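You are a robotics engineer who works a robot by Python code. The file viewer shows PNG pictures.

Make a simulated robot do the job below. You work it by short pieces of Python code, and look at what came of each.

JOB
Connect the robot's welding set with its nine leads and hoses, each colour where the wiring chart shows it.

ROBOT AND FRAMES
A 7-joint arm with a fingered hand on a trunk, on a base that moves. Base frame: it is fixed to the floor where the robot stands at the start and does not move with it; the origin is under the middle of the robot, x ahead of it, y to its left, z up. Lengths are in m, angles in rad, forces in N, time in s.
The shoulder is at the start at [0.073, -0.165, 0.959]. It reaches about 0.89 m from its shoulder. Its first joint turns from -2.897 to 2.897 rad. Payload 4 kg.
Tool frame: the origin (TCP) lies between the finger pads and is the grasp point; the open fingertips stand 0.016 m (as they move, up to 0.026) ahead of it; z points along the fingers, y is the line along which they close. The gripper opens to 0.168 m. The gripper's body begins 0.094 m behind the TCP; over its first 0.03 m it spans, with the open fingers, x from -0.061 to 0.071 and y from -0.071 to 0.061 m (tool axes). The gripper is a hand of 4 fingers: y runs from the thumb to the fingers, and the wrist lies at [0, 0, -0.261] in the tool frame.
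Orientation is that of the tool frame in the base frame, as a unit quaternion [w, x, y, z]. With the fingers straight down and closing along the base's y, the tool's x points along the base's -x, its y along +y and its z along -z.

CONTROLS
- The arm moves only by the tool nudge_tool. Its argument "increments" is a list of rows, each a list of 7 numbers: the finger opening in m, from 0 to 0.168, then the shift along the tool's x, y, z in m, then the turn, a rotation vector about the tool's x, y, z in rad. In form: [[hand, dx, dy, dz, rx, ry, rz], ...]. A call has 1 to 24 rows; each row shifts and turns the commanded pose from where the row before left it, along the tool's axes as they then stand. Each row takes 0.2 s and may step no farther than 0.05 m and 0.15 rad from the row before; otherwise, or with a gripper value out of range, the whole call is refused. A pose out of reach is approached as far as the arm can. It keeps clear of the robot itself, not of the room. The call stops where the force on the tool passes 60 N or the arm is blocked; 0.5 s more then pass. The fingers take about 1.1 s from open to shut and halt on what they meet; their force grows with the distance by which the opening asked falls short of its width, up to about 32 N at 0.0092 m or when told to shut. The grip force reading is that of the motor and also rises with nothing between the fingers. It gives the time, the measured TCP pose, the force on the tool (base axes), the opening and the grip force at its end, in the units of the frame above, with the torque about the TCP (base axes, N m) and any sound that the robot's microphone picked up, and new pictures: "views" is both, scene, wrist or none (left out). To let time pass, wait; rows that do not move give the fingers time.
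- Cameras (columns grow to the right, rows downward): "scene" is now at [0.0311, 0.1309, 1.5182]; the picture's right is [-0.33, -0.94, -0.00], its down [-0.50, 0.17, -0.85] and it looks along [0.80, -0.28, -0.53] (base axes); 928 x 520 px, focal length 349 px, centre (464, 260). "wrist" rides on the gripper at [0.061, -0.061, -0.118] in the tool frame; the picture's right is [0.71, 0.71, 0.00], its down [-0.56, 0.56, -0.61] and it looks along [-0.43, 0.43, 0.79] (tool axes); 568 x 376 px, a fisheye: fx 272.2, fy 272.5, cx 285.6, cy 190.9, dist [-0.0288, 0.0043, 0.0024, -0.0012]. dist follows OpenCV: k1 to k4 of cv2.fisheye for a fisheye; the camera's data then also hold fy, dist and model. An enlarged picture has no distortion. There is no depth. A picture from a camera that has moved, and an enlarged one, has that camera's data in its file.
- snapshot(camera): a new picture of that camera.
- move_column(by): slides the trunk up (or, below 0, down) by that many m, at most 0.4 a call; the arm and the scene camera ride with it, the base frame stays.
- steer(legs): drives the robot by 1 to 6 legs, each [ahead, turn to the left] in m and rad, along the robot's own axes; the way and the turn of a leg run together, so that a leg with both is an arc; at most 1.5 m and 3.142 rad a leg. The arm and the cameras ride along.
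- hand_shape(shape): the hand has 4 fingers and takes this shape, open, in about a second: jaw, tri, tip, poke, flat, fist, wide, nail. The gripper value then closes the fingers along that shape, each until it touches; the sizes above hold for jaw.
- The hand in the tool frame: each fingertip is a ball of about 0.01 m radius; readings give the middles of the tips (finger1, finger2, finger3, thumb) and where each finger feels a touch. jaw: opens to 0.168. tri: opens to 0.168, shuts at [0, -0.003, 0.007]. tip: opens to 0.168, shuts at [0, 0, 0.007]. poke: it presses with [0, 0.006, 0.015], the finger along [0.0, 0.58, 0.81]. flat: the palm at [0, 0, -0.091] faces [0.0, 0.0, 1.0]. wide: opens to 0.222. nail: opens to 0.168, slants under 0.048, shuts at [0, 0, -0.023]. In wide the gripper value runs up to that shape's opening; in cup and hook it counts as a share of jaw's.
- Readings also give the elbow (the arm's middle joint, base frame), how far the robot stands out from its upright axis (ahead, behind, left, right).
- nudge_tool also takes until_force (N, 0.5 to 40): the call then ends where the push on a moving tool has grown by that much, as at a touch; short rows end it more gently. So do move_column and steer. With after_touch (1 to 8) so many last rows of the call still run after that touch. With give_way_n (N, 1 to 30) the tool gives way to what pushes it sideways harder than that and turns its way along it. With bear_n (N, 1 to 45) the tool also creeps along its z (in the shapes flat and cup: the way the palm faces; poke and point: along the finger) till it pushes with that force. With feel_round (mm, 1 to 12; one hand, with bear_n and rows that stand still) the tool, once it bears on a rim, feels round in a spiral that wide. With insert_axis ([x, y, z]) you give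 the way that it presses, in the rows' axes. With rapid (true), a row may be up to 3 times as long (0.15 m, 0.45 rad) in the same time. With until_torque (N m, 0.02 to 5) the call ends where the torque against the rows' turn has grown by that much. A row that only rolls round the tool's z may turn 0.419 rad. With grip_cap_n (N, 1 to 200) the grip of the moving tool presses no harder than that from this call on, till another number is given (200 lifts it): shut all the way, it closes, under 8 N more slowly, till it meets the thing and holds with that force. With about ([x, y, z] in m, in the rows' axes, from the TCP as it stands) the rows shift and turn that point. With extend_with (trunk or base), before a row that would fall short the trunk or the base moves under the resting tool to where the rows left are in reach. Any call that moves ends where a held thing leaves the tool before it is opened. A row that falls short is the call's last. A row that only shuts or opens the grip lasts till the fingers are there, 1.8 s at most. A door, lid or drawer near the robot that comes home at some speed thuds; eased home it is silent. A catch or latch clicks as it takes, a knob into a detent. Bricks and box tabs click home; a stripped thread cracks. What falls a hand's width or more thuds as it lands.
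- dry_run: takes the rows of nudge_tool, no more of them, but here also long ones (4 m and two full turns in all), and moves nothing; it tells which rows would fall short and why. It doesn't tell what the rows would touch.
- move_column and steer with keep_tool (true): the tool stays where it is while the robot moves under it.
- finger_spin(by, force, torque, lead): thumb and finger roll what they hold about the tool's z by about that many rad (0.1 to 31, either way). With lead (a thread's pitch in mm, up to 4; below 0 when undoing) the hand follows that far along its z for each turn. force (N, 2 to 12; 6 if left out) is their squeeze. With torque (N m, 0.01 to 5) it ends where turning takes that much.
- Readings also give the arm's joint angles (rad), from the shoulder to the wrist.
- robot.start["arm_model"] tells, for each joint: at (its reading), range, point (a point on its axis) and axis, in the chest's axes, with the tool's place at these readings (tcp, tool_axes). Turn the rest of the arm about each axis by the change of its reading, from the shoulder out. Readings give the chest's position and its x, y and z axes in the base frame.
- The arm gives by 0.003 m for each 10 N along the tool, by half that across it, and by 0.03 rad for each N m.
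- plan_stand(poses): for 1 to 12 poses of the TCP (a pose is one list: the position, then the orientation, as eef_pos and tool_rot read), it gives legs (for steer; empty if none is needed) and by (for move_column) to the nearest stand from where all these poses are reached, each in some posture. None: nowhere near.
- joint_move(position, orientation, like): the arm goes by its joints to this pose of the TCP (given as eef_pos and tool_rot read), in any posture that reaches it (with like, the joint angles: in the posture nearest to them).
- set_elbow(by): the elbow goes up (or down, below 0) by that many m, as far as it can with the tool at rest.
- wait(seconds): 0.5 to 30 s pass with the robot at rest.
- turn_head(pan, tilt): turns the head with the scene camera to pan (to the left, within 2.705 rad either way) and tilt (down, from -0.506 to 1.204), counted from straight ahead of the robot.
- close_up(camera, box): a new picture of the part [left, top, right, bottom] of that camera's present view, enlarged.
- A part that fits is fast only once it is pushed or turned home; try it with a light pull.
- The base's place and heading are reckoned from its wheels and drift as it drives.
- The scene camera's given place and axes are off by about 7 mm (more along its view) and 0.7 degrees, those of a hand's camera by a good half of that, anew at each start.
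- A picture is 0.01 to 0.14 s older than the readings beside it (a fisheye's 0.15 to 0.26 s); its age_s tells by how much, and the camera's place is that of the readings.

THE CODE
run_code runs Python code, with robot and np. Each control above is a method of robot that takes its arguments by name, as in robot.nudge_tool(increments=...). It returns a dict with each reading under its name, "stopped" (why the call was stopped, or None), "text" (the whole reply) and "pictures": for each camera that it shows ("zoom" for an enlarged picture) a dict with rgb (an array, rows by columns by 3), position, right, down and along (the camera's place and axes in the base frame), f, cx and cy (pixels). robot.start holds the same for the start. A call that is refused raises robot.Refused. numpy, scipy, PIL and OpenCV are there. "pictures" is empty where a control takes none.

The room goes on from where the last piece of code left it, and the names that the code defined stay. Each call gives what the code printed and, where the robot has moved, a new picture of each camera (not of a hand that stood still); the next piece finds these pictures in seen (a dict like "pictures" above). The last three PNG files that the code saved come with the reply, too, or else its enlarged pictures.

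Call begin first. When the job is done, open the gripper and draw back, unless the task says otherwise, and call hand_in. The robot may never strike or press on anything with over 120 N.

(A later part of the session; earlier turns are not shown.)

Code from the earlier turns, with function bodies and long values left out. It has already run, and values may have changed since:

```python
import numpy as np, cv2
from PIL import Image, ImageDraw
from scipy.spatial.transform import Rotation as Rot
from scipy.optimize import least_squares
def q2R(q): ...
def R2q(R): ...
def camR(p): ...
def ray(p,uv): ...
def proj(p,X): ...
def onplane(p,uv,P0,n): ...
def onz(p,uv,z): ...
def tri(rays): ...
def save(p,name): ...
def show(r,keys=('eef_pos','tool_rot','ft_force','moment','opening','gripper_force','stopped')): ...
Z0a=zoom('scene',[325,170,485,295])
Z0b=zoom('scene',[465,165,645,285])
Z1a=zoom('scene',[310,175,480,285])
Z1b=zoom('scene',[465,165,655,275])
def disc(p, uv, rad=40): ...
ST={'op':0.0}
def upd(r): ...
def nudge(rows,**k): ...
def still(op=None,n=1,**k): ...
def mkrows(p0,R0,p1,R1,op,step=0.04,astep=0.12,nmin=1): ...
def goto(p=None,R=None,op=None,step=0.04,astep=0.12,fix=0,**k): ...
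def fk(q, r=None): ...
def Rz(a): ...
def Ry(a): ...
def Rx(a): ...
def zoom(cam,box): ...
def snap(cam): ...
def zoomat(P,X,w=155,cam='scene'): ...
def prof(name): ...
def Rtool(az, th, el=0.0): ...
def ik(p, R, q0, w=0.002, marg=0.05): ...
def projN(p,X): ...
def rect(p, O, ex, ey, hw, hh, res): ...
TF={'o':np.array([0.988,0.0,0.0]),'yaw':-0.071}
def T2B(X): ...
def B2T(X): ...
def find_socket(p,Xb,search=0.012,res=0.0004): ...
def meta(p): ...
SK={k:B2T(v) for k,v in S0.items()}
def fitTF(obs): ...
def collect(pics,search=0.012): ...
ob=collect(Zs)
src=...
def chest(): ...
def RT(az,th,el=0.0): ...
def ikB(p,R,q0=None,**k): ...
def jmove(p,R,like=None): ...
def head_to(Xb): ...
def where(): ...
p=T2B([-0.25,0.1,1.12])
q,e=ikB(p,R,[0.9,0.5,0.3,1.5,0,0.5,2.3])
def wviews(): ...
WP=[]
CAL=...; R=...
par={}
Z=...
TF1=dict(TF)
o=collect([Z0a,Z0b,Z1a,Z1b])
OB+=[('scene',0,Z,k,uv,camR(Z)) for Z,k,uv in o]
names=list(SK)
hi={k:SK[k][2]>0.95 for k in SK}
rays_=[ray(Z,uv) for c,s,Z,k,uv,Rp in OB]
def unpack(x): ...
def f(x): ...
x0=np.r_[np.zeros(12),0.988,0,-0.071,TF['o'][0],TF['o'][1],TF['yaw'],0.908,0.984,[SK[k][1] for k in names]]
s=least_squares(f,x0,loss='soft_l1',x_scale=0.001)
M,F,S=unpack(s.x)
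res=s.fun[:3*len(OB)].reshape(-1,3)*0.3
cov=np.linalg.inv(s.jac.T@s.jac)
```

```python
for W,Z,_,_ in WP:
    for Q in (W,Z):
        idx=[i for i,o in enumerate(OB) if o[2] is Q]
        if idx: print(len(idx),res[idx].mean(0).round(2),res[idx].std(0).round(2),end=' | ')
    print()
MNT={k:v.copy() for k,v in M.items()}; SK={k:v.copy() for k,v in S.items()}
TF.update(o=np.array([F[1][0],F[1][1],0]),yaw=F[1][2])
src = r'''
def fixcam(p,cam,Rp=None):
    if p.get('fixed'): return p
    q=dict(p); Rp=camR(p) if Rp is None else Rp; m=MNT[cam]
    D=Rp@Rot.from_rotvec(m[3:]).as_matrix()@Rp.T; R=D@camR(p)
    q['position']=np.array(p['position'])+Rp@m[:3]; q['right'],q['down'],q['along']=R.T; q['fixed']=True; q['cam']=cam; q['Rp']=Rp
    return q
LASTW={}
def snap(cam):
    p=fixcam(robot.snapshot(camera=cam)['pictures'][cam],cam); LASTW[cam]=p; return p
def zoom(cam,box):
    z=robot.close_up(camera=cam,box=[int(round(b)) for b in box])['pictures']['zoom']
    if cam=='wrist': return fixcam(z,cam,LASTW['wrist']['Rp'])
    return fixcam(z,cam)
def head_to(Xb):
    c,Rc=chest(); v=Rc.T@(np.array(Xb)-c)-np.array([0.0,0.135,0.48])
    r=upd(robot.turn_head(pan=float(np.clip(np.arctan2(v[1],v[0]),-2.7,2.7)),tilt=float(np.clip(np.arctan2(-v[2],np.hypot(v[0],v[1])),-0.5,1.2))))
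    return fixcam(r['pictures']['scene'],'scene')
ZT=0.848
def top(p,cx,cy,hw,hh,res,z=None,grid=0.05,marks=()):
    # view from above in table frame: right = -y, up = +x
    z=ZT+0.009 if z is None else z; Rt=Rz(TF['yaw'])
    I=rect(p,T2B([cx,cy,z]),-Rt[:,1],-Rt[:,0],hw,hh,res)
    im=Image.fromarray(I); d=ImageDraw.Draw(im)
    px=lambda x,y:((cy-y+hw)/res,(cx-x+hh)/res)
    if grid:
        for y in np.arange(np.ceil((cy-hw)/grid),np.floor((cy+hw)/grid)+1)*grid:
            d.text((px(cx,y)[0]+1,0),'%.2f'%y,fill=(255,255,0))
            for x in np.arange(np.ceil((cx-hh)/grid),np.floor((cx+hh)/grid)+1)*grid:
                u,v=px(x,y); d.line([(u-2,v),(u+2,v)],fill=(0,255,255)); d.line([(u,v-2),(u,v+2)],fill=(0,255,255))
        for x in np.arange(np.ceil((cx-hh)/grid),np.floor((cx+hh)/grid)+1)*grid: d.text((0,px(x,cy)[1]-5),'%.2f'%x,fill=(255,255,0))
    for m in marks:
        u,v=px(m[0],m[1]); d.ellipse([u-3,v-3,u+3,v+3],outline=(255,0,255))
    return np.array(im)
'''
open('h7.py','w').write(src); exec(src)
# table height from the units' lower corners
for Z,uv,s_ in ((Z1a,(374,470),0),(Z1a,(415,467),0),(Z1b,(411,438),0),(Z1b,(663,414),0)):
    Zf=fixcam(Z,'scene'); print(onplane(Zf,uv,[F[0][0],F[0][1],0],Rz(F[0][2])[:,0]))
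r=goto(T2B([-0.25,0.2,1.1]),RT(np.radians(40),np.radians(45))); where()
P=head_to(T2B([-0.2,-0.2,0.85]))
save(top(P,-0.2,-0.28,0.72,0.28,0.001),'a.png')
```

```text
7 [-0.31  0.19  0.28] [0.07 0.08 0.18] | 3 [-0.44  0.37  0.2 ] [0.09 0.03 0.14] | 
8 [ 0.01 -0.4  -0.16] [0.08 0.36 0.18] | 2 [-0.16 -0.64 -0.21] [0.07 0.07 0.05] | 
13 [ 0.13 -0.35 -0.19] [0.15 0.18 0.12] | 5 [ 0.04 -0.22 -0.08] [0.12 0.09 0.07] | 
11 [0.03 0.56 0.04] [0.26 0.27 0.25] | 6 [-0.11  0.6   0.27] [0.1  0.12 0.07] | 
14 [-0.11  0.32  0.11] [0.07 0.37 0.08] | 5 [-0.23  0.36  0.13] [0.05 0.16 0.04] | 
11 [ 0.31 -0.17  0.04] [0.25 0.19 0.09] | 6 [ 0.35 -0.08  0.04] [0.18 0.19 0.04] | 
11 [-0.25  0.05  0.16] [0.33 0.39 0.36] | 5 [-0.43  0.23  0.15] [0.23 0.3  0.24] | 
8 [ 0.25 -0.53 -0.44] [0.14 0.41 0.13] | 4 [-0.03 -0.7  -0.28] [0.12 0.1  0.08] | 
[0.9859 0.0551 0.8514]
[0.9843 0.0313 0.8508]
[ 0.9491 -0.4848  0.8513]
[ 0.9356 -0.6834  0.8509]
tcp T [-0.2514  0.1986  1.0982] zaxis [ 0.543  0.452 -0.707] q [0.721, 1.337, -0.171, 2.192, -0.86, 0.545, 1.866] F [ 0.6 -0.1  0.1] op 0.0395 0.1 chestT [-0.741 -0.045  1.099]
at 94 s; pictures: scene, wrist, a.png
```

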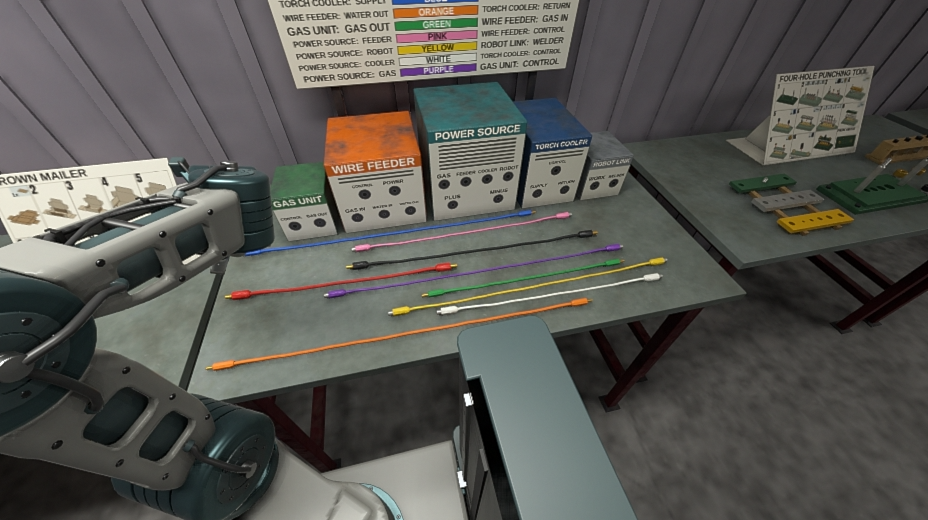

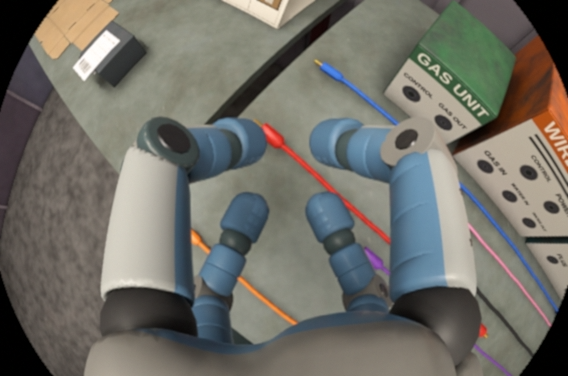

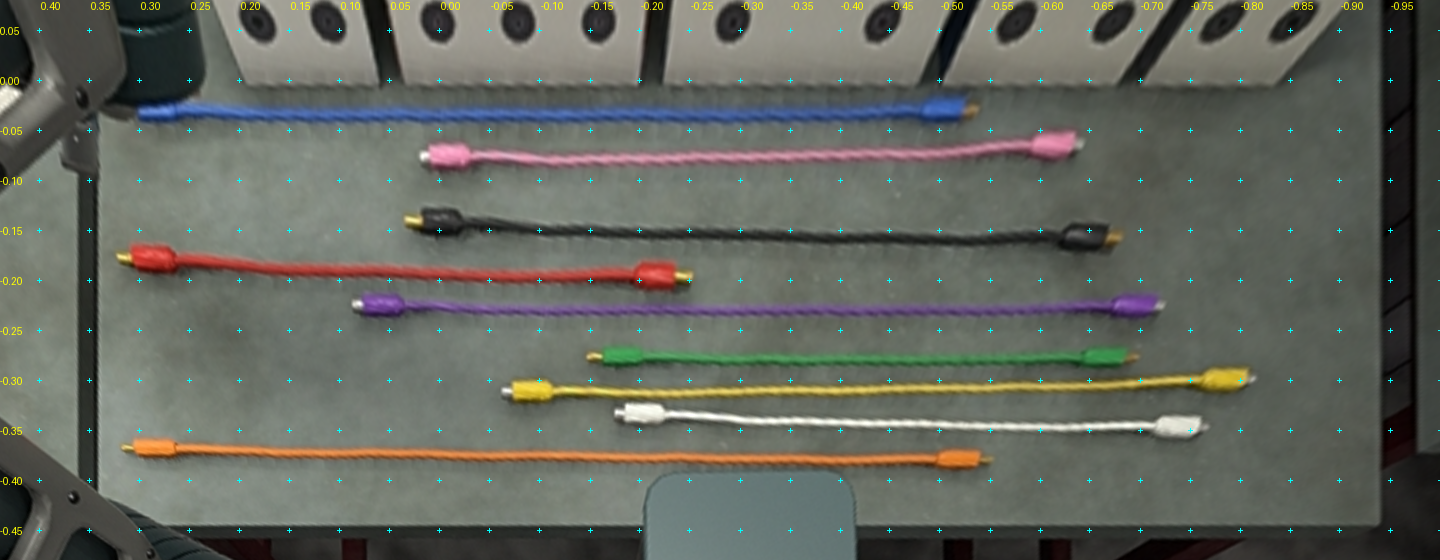

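```python
ZT=0.850
r=goto(T2B([-0.33,0.24,1.0]),RT(np.radians(90),np.radians(40))); where()
r=goto(T2B([-0.367,0.27,0.93]),RT(np.radians(90),np.radians(40)),op=0.06); where()
W=snap('wrist'); Z=zoomat(W,T2B([-0.367,0.295,0.858]),120,'wrist'); save(Z,'a.png')
save(top(Z,-0.367,0.295,0.05,0.03,0.0001,z=0.8585,grid=0.01),'b.png')
P=head_to(T2B([-0.367,0.295,0.858])); Zs=zoomat(P,T2B([-0.367,0.295,0.88]),200); save(Zs,'c.png')
```

```text
tcp T [-0.3323  0.2411  0.9998] zaxis [-0.002  0.642 -0.767] q [0.822, 1.169, 0.194, 2.155, -1.028, 0.812, 1.143] F [ 0.6 -0.2  0.2] op 0.0395 0.1 chestT [-0.741 -0.045  1.099]
tcp T [-0.3655  0.2698  0.9304] zaxis [ 0.002  0.644 -0.765] q [0.71, 1.227, 0.281, 2.351, -0.826, 0.602, 0.89] F [ 0.1 -0.2  0.5] op 0.0594 0.0 chestT [-0.74  -0.045  1.099]
at 99 s; pictures: scene, wrist, a.png, b.png, c.png
```

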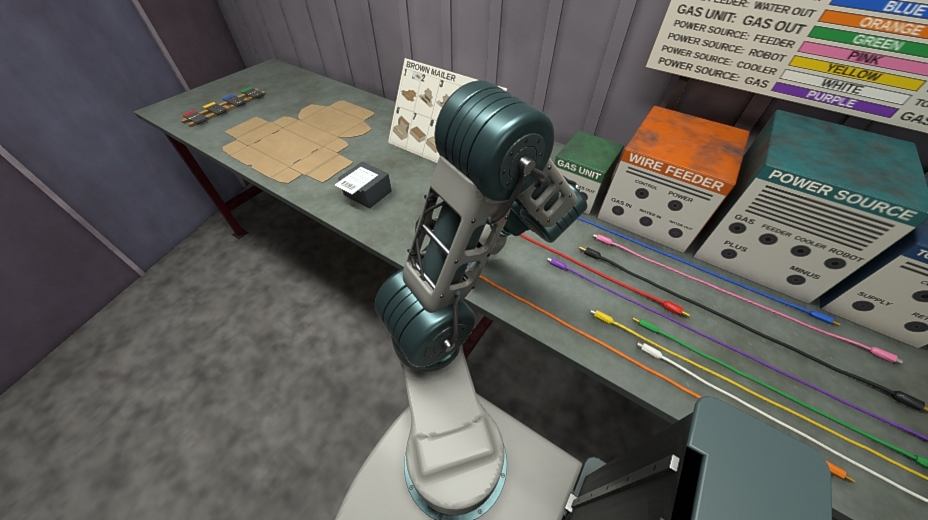

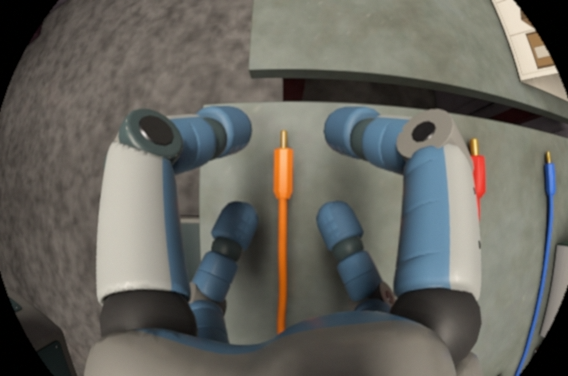

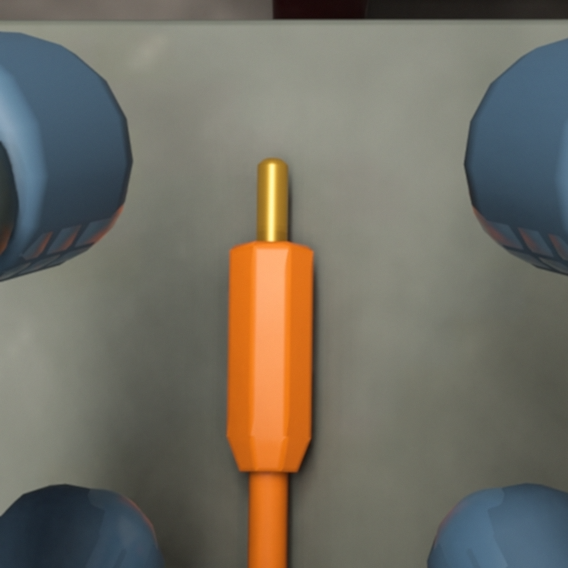

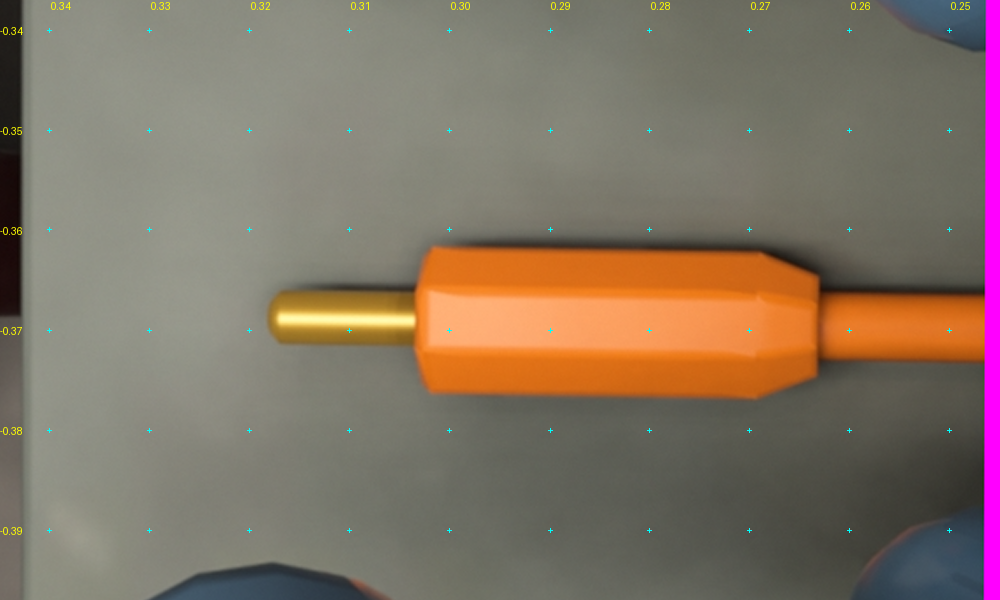

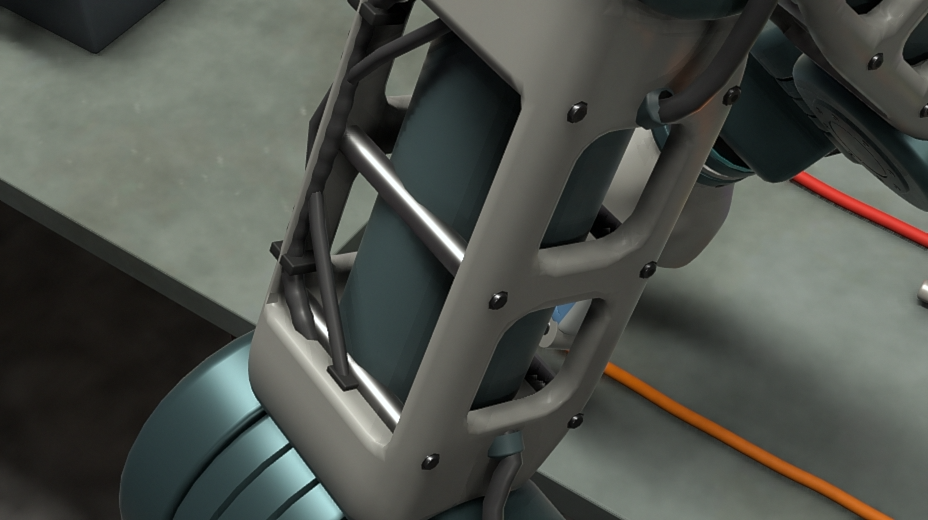

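```python
cs=np.array([R_.T@(W_['position']-p_) for W_,_,p_,R_ in WP]); print(cs.mean(0),cs.std(0))
Rs=Rot.from_matrix([R_.T@camR(W_) for W_,_,p_,R_ in WP]); print(Rs.mean().as_matrix().T,(Rs*Rs.mean().inv()).as_rotvec().std(0))
src = r'''
UP=np.array([0,0,1.])
def uz(u,z,s=0): return np.array([(u-s)/2**.5,(-u-s)/2**.5,z])
def pose_at(G,az,th,pt,el=0.0):
    R=RT(az,th,el); return T2B(G)-R@pt,R
def mv(d,op=None,n=None,step=0.02,**k):
    # relative move in table axes
    op=ST['op'] if op is None else op; d=np.array(d,float)
    n=n or max(1,int(np.ceil(np.linalg.norm(d)/step)))
    dl=ST['R'].T@Rz(TF['yaw'])@d/n
    return nudge([[op,*dl,0,0,0]]*n,**k)
def tipsT(r=None):
    r=r or ST['r']; return np.array([B2T(ST['p']+ST['R']@np.array(t)) for t in r['fingertips']])
def FT(r=None): return Rz(-TF['yaw'])@np.array((r or ST['r'])['ft_force'])
def extra(r):
    skip=('t:','eef_pos','tool_rot','ft_force','moment','opening','gripper_force','shape','fingertips:','joint angles','elbow','joints allow','trunk travel','robot x','stands out','chest','head pan')
    return [l for l in r['text'].split('\n') if not l.startswith(skip)]
'''
open('h8.py','w').write(src); exec(src)
az=np.radians(89);th=np.radians(45)
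G=np.array([-0.3695,0.302-0.027,ZT+0.010+0.025])
p,R=pose_at(G,az,th,uz(-0.016,0.006))
r=goto(p,R,op=0.042,fix=1); where(); print(tipsT())
W=snap('wrist'); Z=zoomat(W,T2B([-0.369,0.285,0.858]),150,'wrist'); save(Z,'a.png')
save(top(Z,-0.367,0.285,0.05,0.03,0.00015,z=0.8575,grid=0.01,marks=tipsT()),'b.png')
```

```text
[ 0.0614 -0.0616 -0.1185] [0.0006 0.0007 0.0007]
[[ 0.7069  0.7073  0.0004]
 [-0.558   0.5581 -0.6141]
 [-0.4346  0.4339  0.7892]] [0.0007 0.0014 0.0017]
tcp T [-0.3701  0.2826  0.9004] zaxis [ 0.016  0.713 -0.701] q [0.719, 1.244, 0.442, 2.391, -0.848, 0.469, 0.763] F [ 0.4  0.6 -0.4] op 0.0418 0.1 chestT [-0.741 -0.045  1.099]
[[-0.3486  0.3012  0.9113]
 [-0.3492  0.2722  0.8801]
 [-0.3914  0.2727  0.881 ]
 [-0.3912  0.303   0.9102]]
at 100 s; pictures: scene, wrist, a.png, b.png
```

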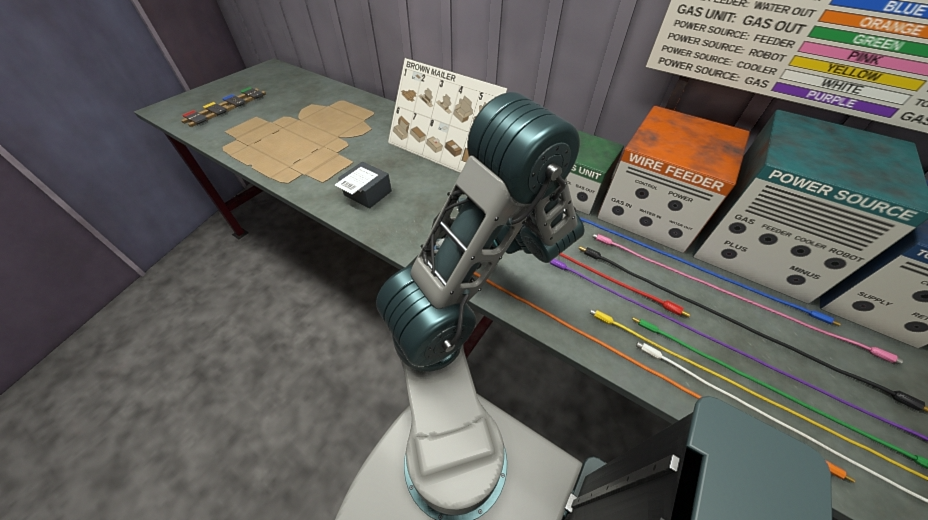

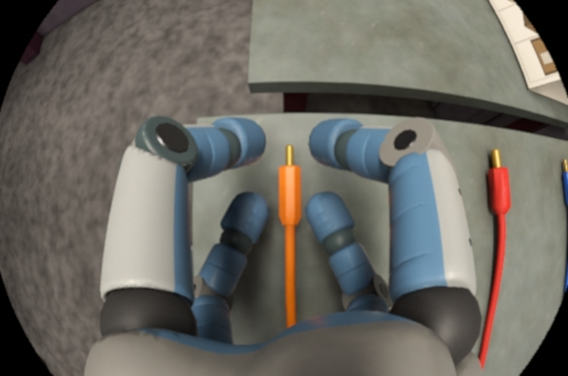

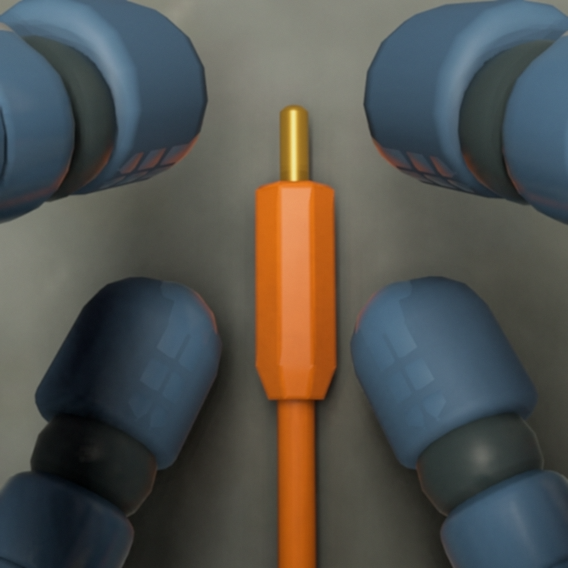

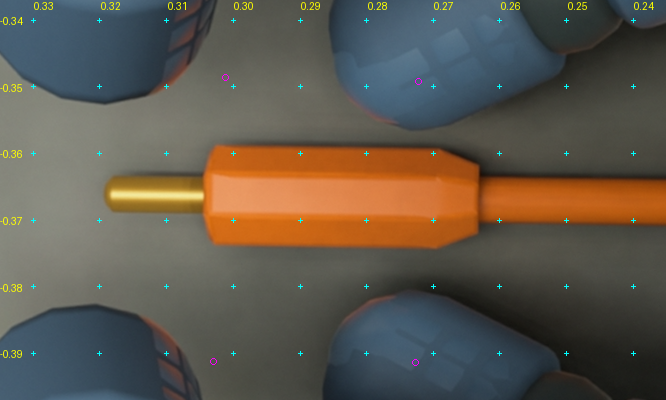

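```python
print(B2T(W['position']),W['age_s'],ST['R'].T@(W['position']-ST['p']))
r=upd(robot.wait(seconds=1.0)); where()
W=snap('wrist'); Z=zoomat(W,T2B([-0.369,0.285,0.858]),150,'wrist')
print(B2T(W['position']),W['age_s'],ST['R'].T@(W['position']-ST['p']), Rot.from_matrix(ST['R'].T@W['Rp']@Rs.mean().as_matrix().T).as_rotvec())
save(top(Z,-0.367,0.285,0.05,0.03,0.00015,z=0.8575,grid=0.01,marks=tipsT()),'b.png')
print(r['text'])
```

```text
[-0.3711  0.2623  1.0415] 0.212 [ 0.0609 -0.0614 -0.1134]
tcp T [-0.3703  0.2826  0.9003] zaxis [ 0.013  0.714 -0.7  ] q [0.719, 1.244, 0.442, 2.391, -0.846, 0.469, 0.763] F [ 1.2 -0.1 -0.3] op 0.0418 0.0 chestT [-0.741 -0.045  1.099]
[-0.3712  0.2623  1.0414] 0.243 [ 0.061  -0.0614 -0.1133] [-0.0026  0.      0.0008]
t: 101.3
eef_pos: [0.6477, 0.283, 0.9003]
tool_rot: [-0.347, 0.874, 0.295, 0.173]
ft_force: [1.2, -0.2, -0.3]
mean force: [-0.23, 0.08, 0.07]
moment: [-0.03, 0.0, -0.01]
opening: 0.0418
gripper_force: 0.0
shape: jaw
fingertips: [[0.0299, 0.0001, 0.0072], [-0.0002, 0.0301, 0.0072], [-0.0305, -0.0006, 0.0072], [-0.0003, -0.03, 0.0074]]
joint angles: [0.719, 1.244, 0.442, 2.391, -0.846, 0.469, 0.763]
elbow: [0.4988, 0.1076, 1.3206]
trunk travel left (down, up): [-0.583, 0.007]
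robot x, y, heading: [0.241, -0.0017, 1.465]
stands out: [0.36, 0.255, 0.267, 0.438]
chest position: [0.2414, 0.001, 1.0992]
chest axes: [[0.1043, 0.9945, 0.0], [-0.9945, 0.1043, 0.0001], [0.0001, 0.0, 1.0]]
head pan, tilt: [-0.99, 0.867]
at 101 s; pictures: scene, wrist, b.png
```

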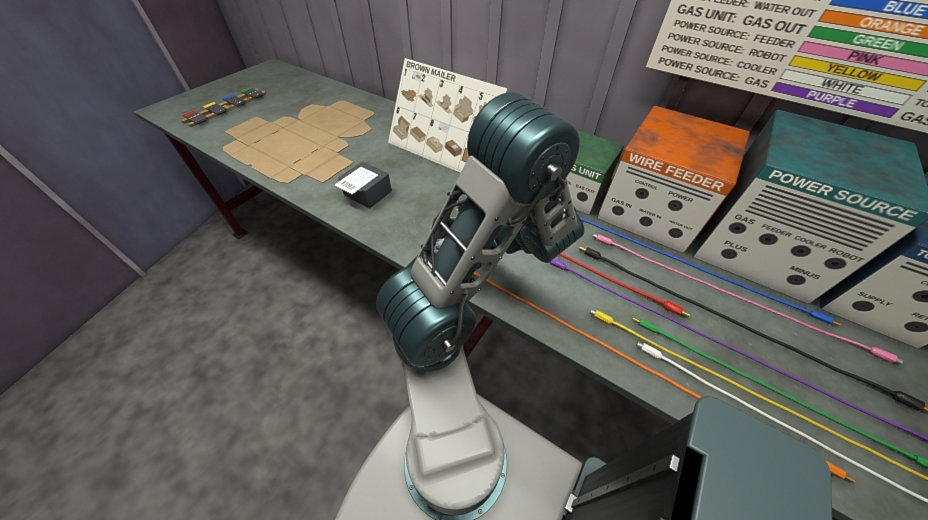

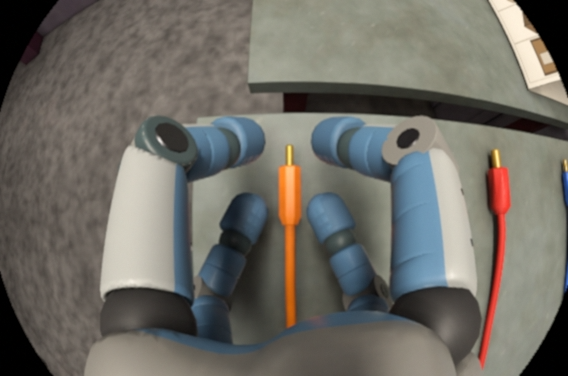

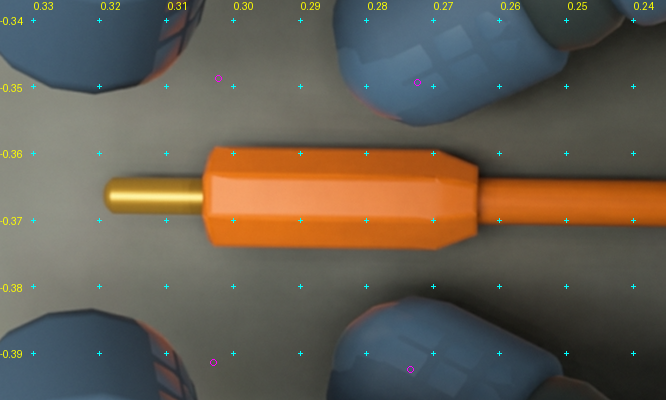

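```python
r=mv([0.0028,0,-0.012]); where(); print(tipsT()[1:3])
r=still(0.034,2); where(); print(tipsT()[1:3])
r=mv([0,0,-0.018],n=18,until_force=2.5); where(); print(extra(r)); print(tipsT())
W=snap('wrist'); Z=zoomat(W,T2B([-0.369,0.285,0.858]),150,'wrist')
save(top(Z,-0.367,0.285,0.05,0.03,0.00015,z=0.8575,grid=0.01,marks=tipsT()),'b.png')
```

```text
tcp T [-0.3661  0.2828  0.8902] zaxis [ 0.012  0.716 -0.698] q [0.721, 1.237, 0.487, 2.379, -0.836, 0.445, 0.738] F [-1.2 -0.1  1. ] op 0.0418 0.1 chestT [-0.741 -0.045  1.099]
[[-0.3451  0.2727  0.8699]
 [-0.3883  0.2736  0.87  ]]
tcp T [-0.3662  0.2822  0.889 ] zaxis [ 0.013  0.714 -0.7  ] q [0.721, 1.237, 0.489, 2.377, -0.834, 0.443, 0.74] F [ 0.3  0.7 -0.4] op 0.0342 0.0 chestT [-0.741 -0.045  1.099]
[[-0.3493  0.274   0.8731]
 [-0.3825  0.2741  0.873 ]]
tcp T [-0.3675  0.2832  0.8796] zaxis [ 0.013  0.714 -0.7  ] q [0.719, 1.237, 0.527, 2.375, -0.822, 0.419, 0.71] F [-0.5  0.6  0.4] op 0.0333 0.1 chestT [-0.741 -0.045  1.099]
["stopped in row 12: the force on the tool changed by as much as was asked; the commanded pose now lies on the row's line, as far along as the tool got"]
[[-0.349   0.3003  0.889 ]
 [-0.3491  0.2742  0.8616]
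 [-0.3857  0.2756  0.8615]
 [-0.3864  0.3004  0.8884]]
at 105 s; pictures: scene, wrist, b.png
```

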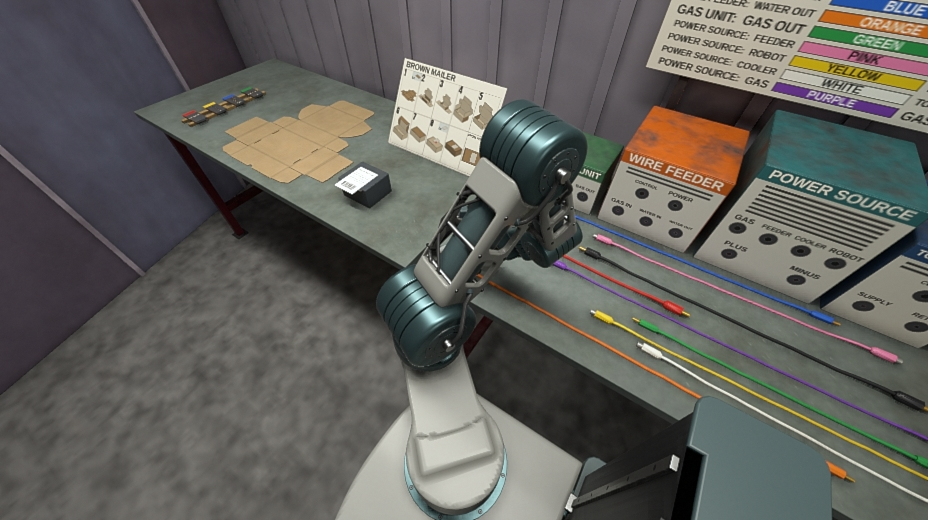

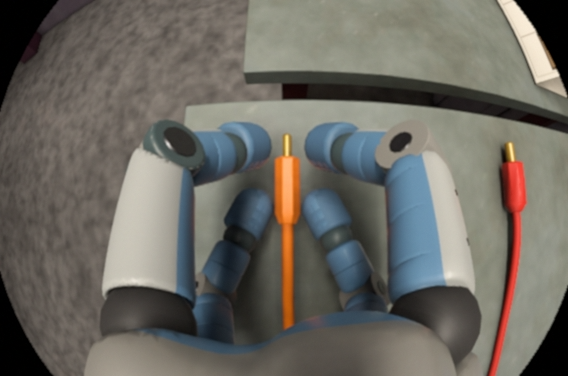

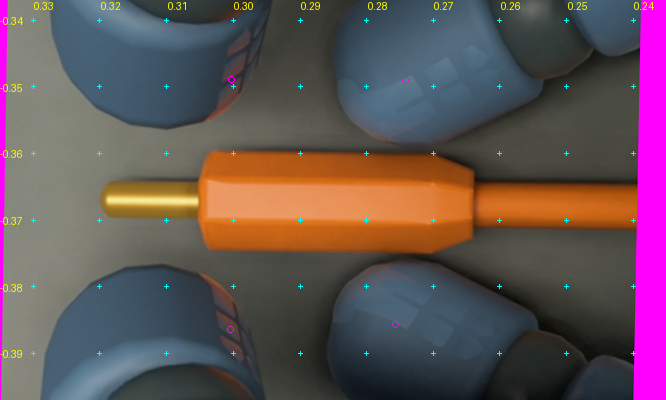

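```python
def meanF(t=0.6):
    r=upd(robot.wait(seconds=t)); return Rz(-TF['yaw'])@np.array(r['mean force'])
for i in range(4):
    F_=meanF(); print(F_,B2T(ST['p']),tipsT()[1:3,2],extra(ST['r']))
    if F_[2]>3: break
    mv([0,0,-0.001])
```

```text
[-0.2801  0.2387  0.2   ] [-0.3675  0.2832  0.8796] [0.8616 0.8615] ['mean force: [-0.25, 0.27, 0.2]']
[0.1131 0.235  2.56  ] [-0.3675  0.2829  0.8793] [0.862  0.8619] ['mean force: [0.14, 0.22, 2.56]', 'touch: [-, [-0.0055, 0.0259, 0.0169], [-0.0264, 0.0063, 0.018], -]']
[-0.1008  0.3405  3.96  ] [-0.3675  0.283   0.8794] [0.8632 0.862 ] ['mean force: [-0.06, 0.35, 3.96]', 'touch: [-, [-0.0062, 0.0272, 0.0185], [-0.0256, 0.0059, 0.0173], -]']
at 108 s; pictures: scene, wrist
```

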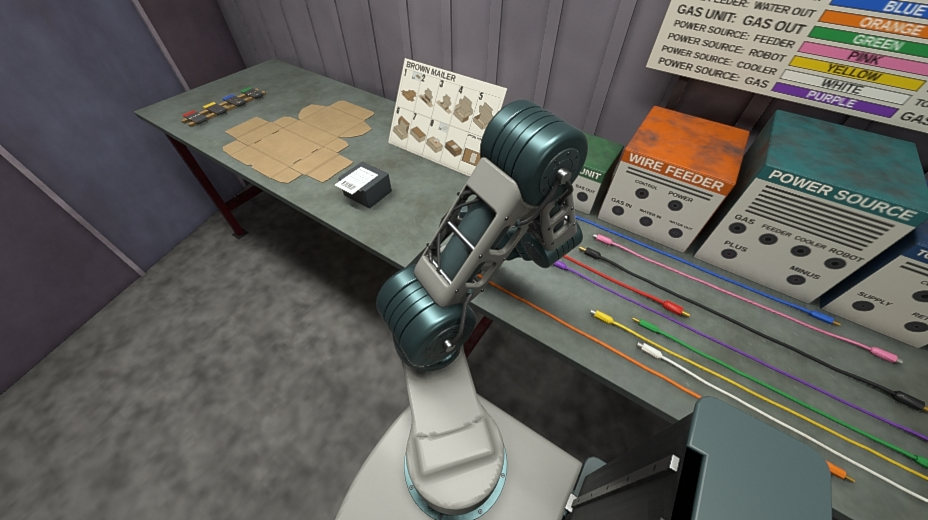

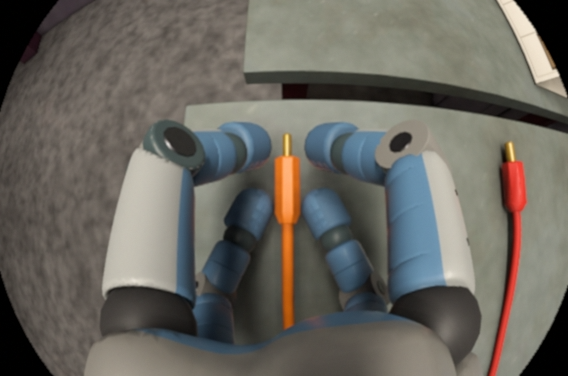

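```python
r=still(0.0,1); print(extra(r)); where(); print(r['fingertips']); print(meanF(),extra(ST['r']),ST['r']['fingertips']); print(tipsT())
W=snap('wrist'); Z=zoomat(W,T2B([-0.369,0.285,0.858]),150,'wrist'); save(Z,'a.png')
```

```text
['mean force: [-0.09, 0.05, 0.81]', 'touch: [-, [-0.0054, 0.0149, 0.0071], [-0.015, 0.0043, 0.0059], -]']
tcp T [-0.3671  0.2827  0.8777] zaxis [ 0.014  0.713 -0.701] q [0.719, 1.237, 0.532, 2.374, -0.822, 0.415, 0.707] F [0.5 0.1 0.1] op 0.0072 31.6 chestT [-0.741 -0.045  1.099]
[[0.0099, -0.0004, 0.007], [0.0002, 0.0188, 0.0048], [-0.018, 0.0005, 0.0051], [-0.0002, -0.0063, 0.0052]]
[-0.0293  0.0771  0.23  ] ['mean force: [-0.02, 0.08, 0.23]', 'touch: [-, [-0.0046, 0.0147, 0.0059], [-0.015, 0.0046, 0.006], -]'] [[0.0099, -0.0004, 0.007], [0.0002, 0.0188, 0.0048], [-0.018, 0.0005, 0.0051], [-0.0007, -0.0056, 0.0058]]
[[-0.3602  0.2927  0.878 ]
 [-0.3538  0.2767  0.865 ]
 [-0.3796  0.2774  0.8648]
 [-0.3715  0.2894  0.8761]]
at 111 s; pictures: scene, wrist, a.png
```

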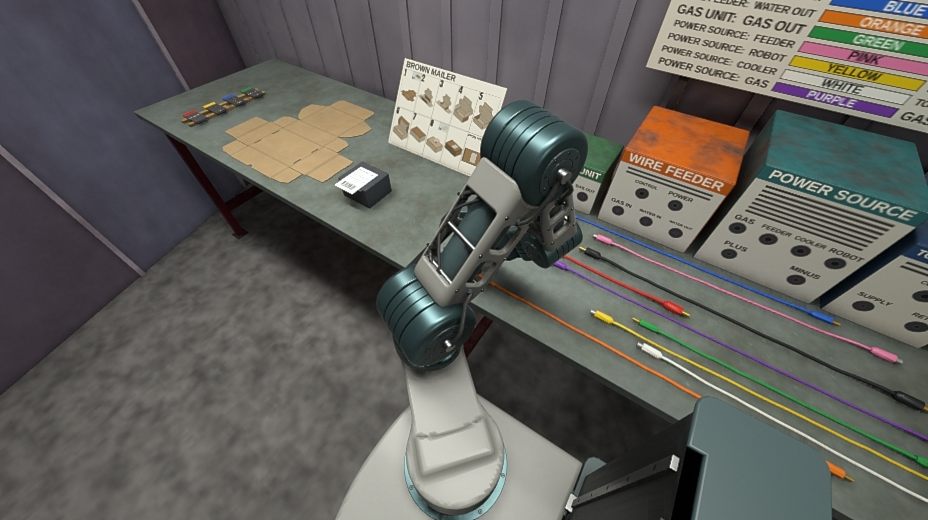

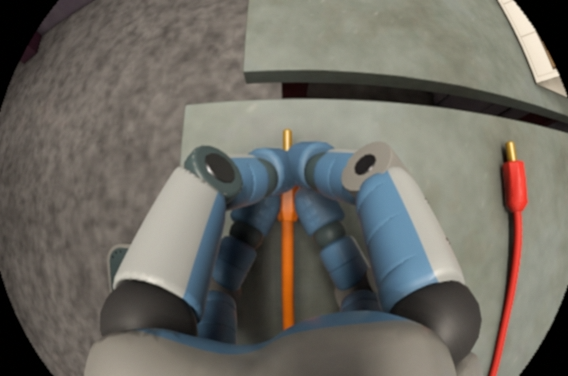

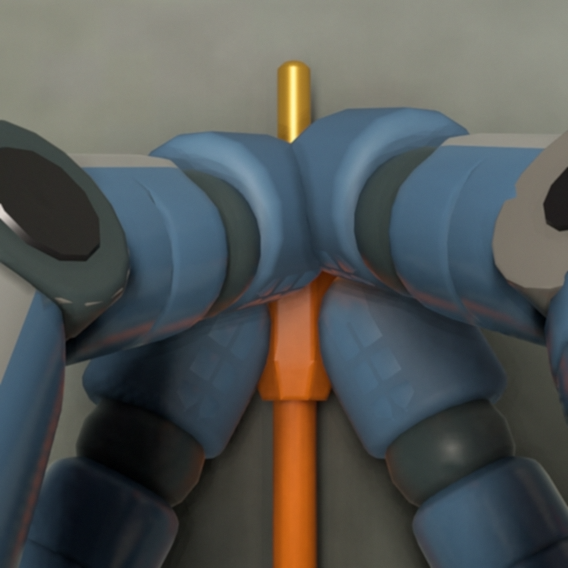

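```python
mv([0,0,0.002]); r=still(0.034,2); print(meanF(),tipsT()[1:3,2])
r=mv([0,0,-0.003],n=3); print(meanF(),tipsT()[1:3,2],extra(ST['r']))
d=ST['R'].T@np.array([0,0,-1.])
r=nudge([[0.030,*(d*0.001),0,0,0],[0.026,*(d*0.001),0,0,0],[0.022,*(d*0.001),0,0,0],[0.0,0,0,0,0,0,0]]); still(0.0,1)
print(meanF(),extra(ST['r']),ST['r']['fingertips']); print(tipsT()); where()
W=snap('wrist'); Z=zoomat(W,T2B([-0.369,0.285,0.858]),150,'wrist'); save(Z,'a.png')
```

```text
[-0.0566 -0.1175  0.22  ] [0.8615 0.8625]
[-0.0609  0.7682  4.58  ] [0.8607 0.8606] ['mean force: [0.03, 0.77, 4.58]', 'touch: [-, [-0.0062, 0.0254, 0.0169], [-0.026, 0.0062, 0.0175], -]']
[-0.0131 -0.3137  0.39  ] ['mean force: [-0.05, -0.31, 0.39]', 'touch: [-, [-0.0057, 0.0157, 0.0041], [-0.0147, 0.005, 0.0043], -]'] [[0.0021, 0.0001, -0.0045], [0.0002, 0.0189, 0.0044], [-0.0178, -0.0003, 0.0045], [0.0004, -0.012, 0.0]]
[[-0.3655  0.2815  0.8783]
 [-0.3535  0.2774  0.8616]
 [-0.3798  0.2785  0.8621]
 [-0.3751  0.29    0.8803]]
tcp T [-0.367   0.2837  0.8741] zaxis [ 0.016  0.714 -0.7  ] q [0.721, 1.237, 0.546, 2.372, -0.817, 0.408, 0.696] F [-0.7 -0.1 -0.5] op 0.0293 32.1 chestT [-0.741 -0.045  1.099]
at 128 s; pictures: scene, wrist, a.png
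```

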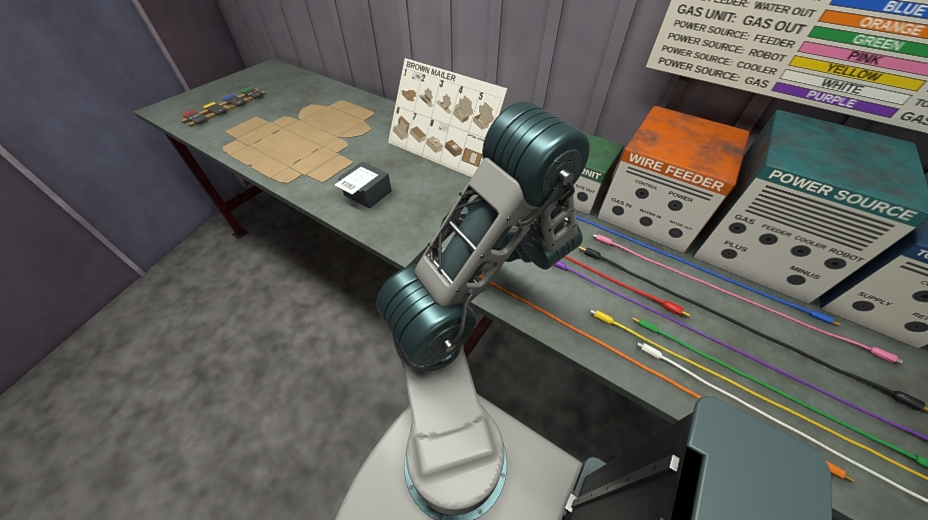

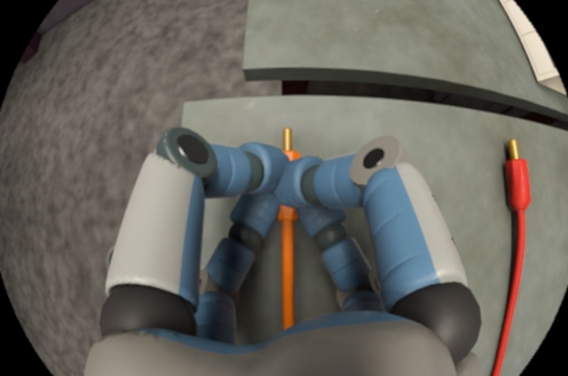

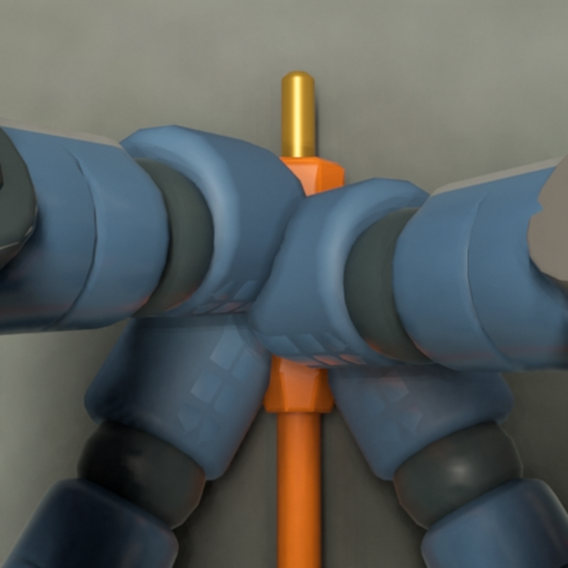

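```python
Z_on=Z
r=mv([0,0,0.05],step=0.01); print(extra(r)); where()
print(meanF(),extra(ST['r']),ST['r']['fingertips'])
W=snap('wrist'); Z=zoomat(W,ST['p']+ST['R']@uz(-0.01,0.012),150,'wrist'); save(Z,'a.png')
r=robot.set_elbow(by=-0.1); upd(r); where()
P=head_to(ST['p'])
```

```text
['touch: [-, [-0.0045, 0.0149, 0.0056], [-0.0153, 0.005, 0.0044], -]']
tcp T [-0.3676  0.281   0.9216] zaxis [ 0.016  0.714 -0.7  ] q [0.731, 1.237, 0.363, 2.388, -0.88, 0.525, 0.829] F [-0.2  0.1 -0.5] op 0.0293 32.6 chestT [-0.741 -0.045  1.099]
[ 0.1205 -0.167  -0.41  ] ['mean force: [0.1, -0.18, -0.41]', 'touch: [-, [-0.0045, 0.0155, 0.0046], [-0.0152, 0.0047, 0.0051], -]'] [[0.0021, 0.0001, -0.0045], [0.0002, 0.0189, 0.0044], [-0.0178, -0.0003, 0.0045], [0.0004, -0.012, 0.0]]
tcp T [-0.3678  0.281   0.9213] zaxis [ 0.01   0.713 -0.701] q [-0.386, 2.29, 0.909, 1.358, -1.173, 0.742, 1.377] F [-0.3 -0.1 -0.4] op 0.0292 31.8 chestT [-0.741 -0.046  1.1  ]
at 137 s; pictures: scene, wrist, a.png
```

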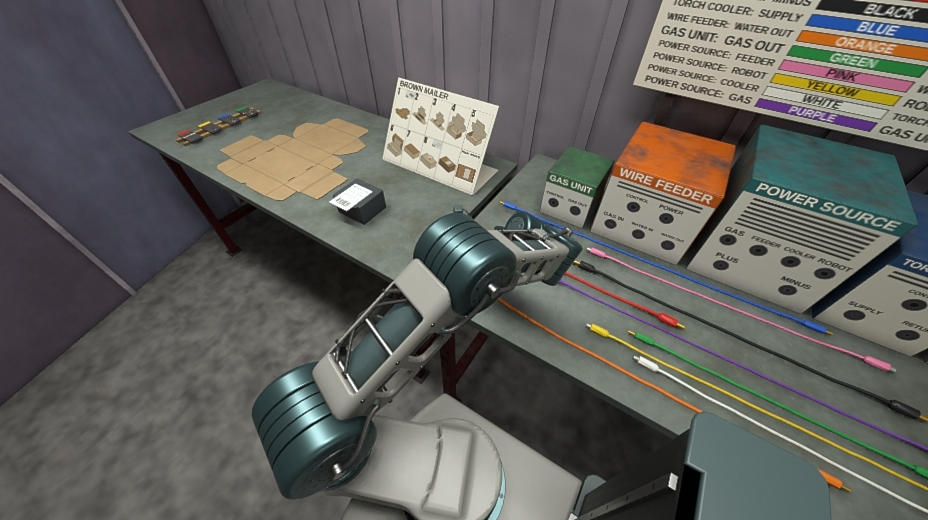

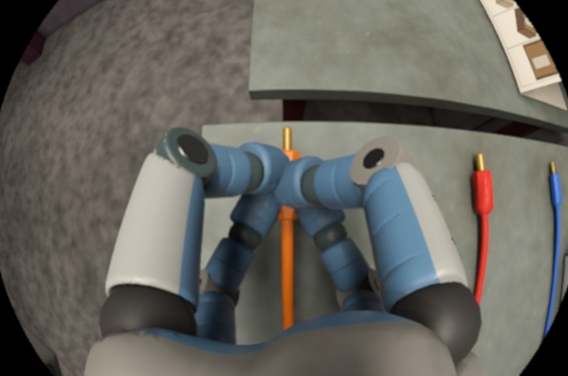

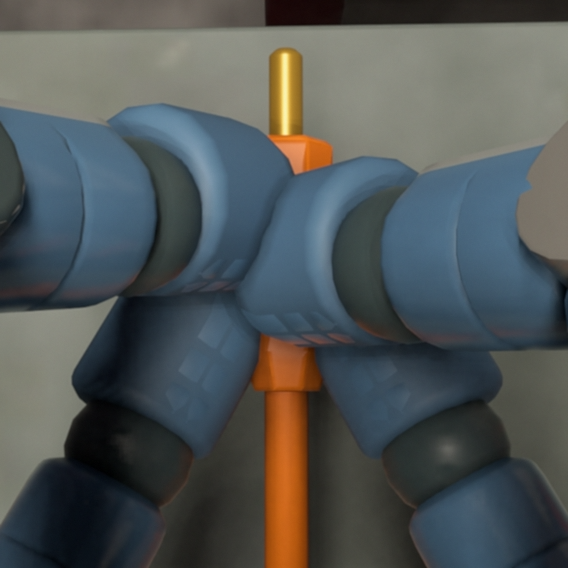

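```python
src = r'''
CT=np.array([0.0614,-0.0616,-0.1185]); CR=np.array([[0.7069,0.7073,0.0004],[-0.558,0.5581,-0.6141],[-0.4346,0.4339,0.7892]]).T
U_,_,Vt_=np.linalg.svd(CR); CR=U_@Vt_
def toolpose(W):
    # tool pose that belongs to a (fixed) wrist picture
    R=W['Rp']@CR.T; p=W['position']-W['Rp']@MNT['wrist'][:3]-R@CT; return p,R
def handview(W,Z,hw=0.025,hh=0.04,res=0.000125,th=np.radians(45),pt=None):
    # picture of the plane of the held plug (as grasped flat), pin upward
    p,R=toolpose(W); M=Rtool(0,th).T; a,s,up=R@M[:,0],R@M[:,1],R@M[:,2]
    pt=uz(-0.0133,0.0045)-M[:,2]*0.0045 if pt is None else pt
    return rect(Z,p+R@pt+a*0.018,-s,-a,hw,hh,res)
def wshot(w=150):
    W=snap('wrist'); Z=zoom('wrist',[287-w/2,165-w*0.33,287+w/2,165+w*0.33]); return W,Z
'''
open('h9.py','w').write(src); exec(src)
H0=handview(Z_on,Z_on); H1=handview(W,Z)
r=goto(T2B([-0.34,0.22,0.96]),RT(np.radians(50),np.radians(45))); 
r=goto(T2B([-0.30,0.22,0.96]),RT(np.radians(-10),np.radians(45))); where(); print(meanF(),extra(ST['r']))
W,Z=wshot(); H2=handview(W,Z)
save(np.hstack([H0,H1,H2]),'a.png')
P=head_to(ST['p']); Zs=zoomat(P,ST['p'],160); save(Zs,'b.png')
```

```text
tcp T [-0.2999  0.2186  0.9615] zaxis [ 0.699 -0.124 -0.705] q [-0.274, 1.527, 0.283, 2.175, 0.351, -0.035, 2.74] F [-1.1 -0.1 -0.7] op 0.0269 31.6 chestT [-0.74  -0.046  1.1  ]
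[0.1646 0.1404 0.06  ] ['mean force: [0.18, 0.12, 0.06]', 'touch: [-, [-0.0044, 0.0163, 0.0128], [-0.011, 0.0039, 0.0111], -]']
at 147 s; pictures: scene, wrist, a.png, b.png
```

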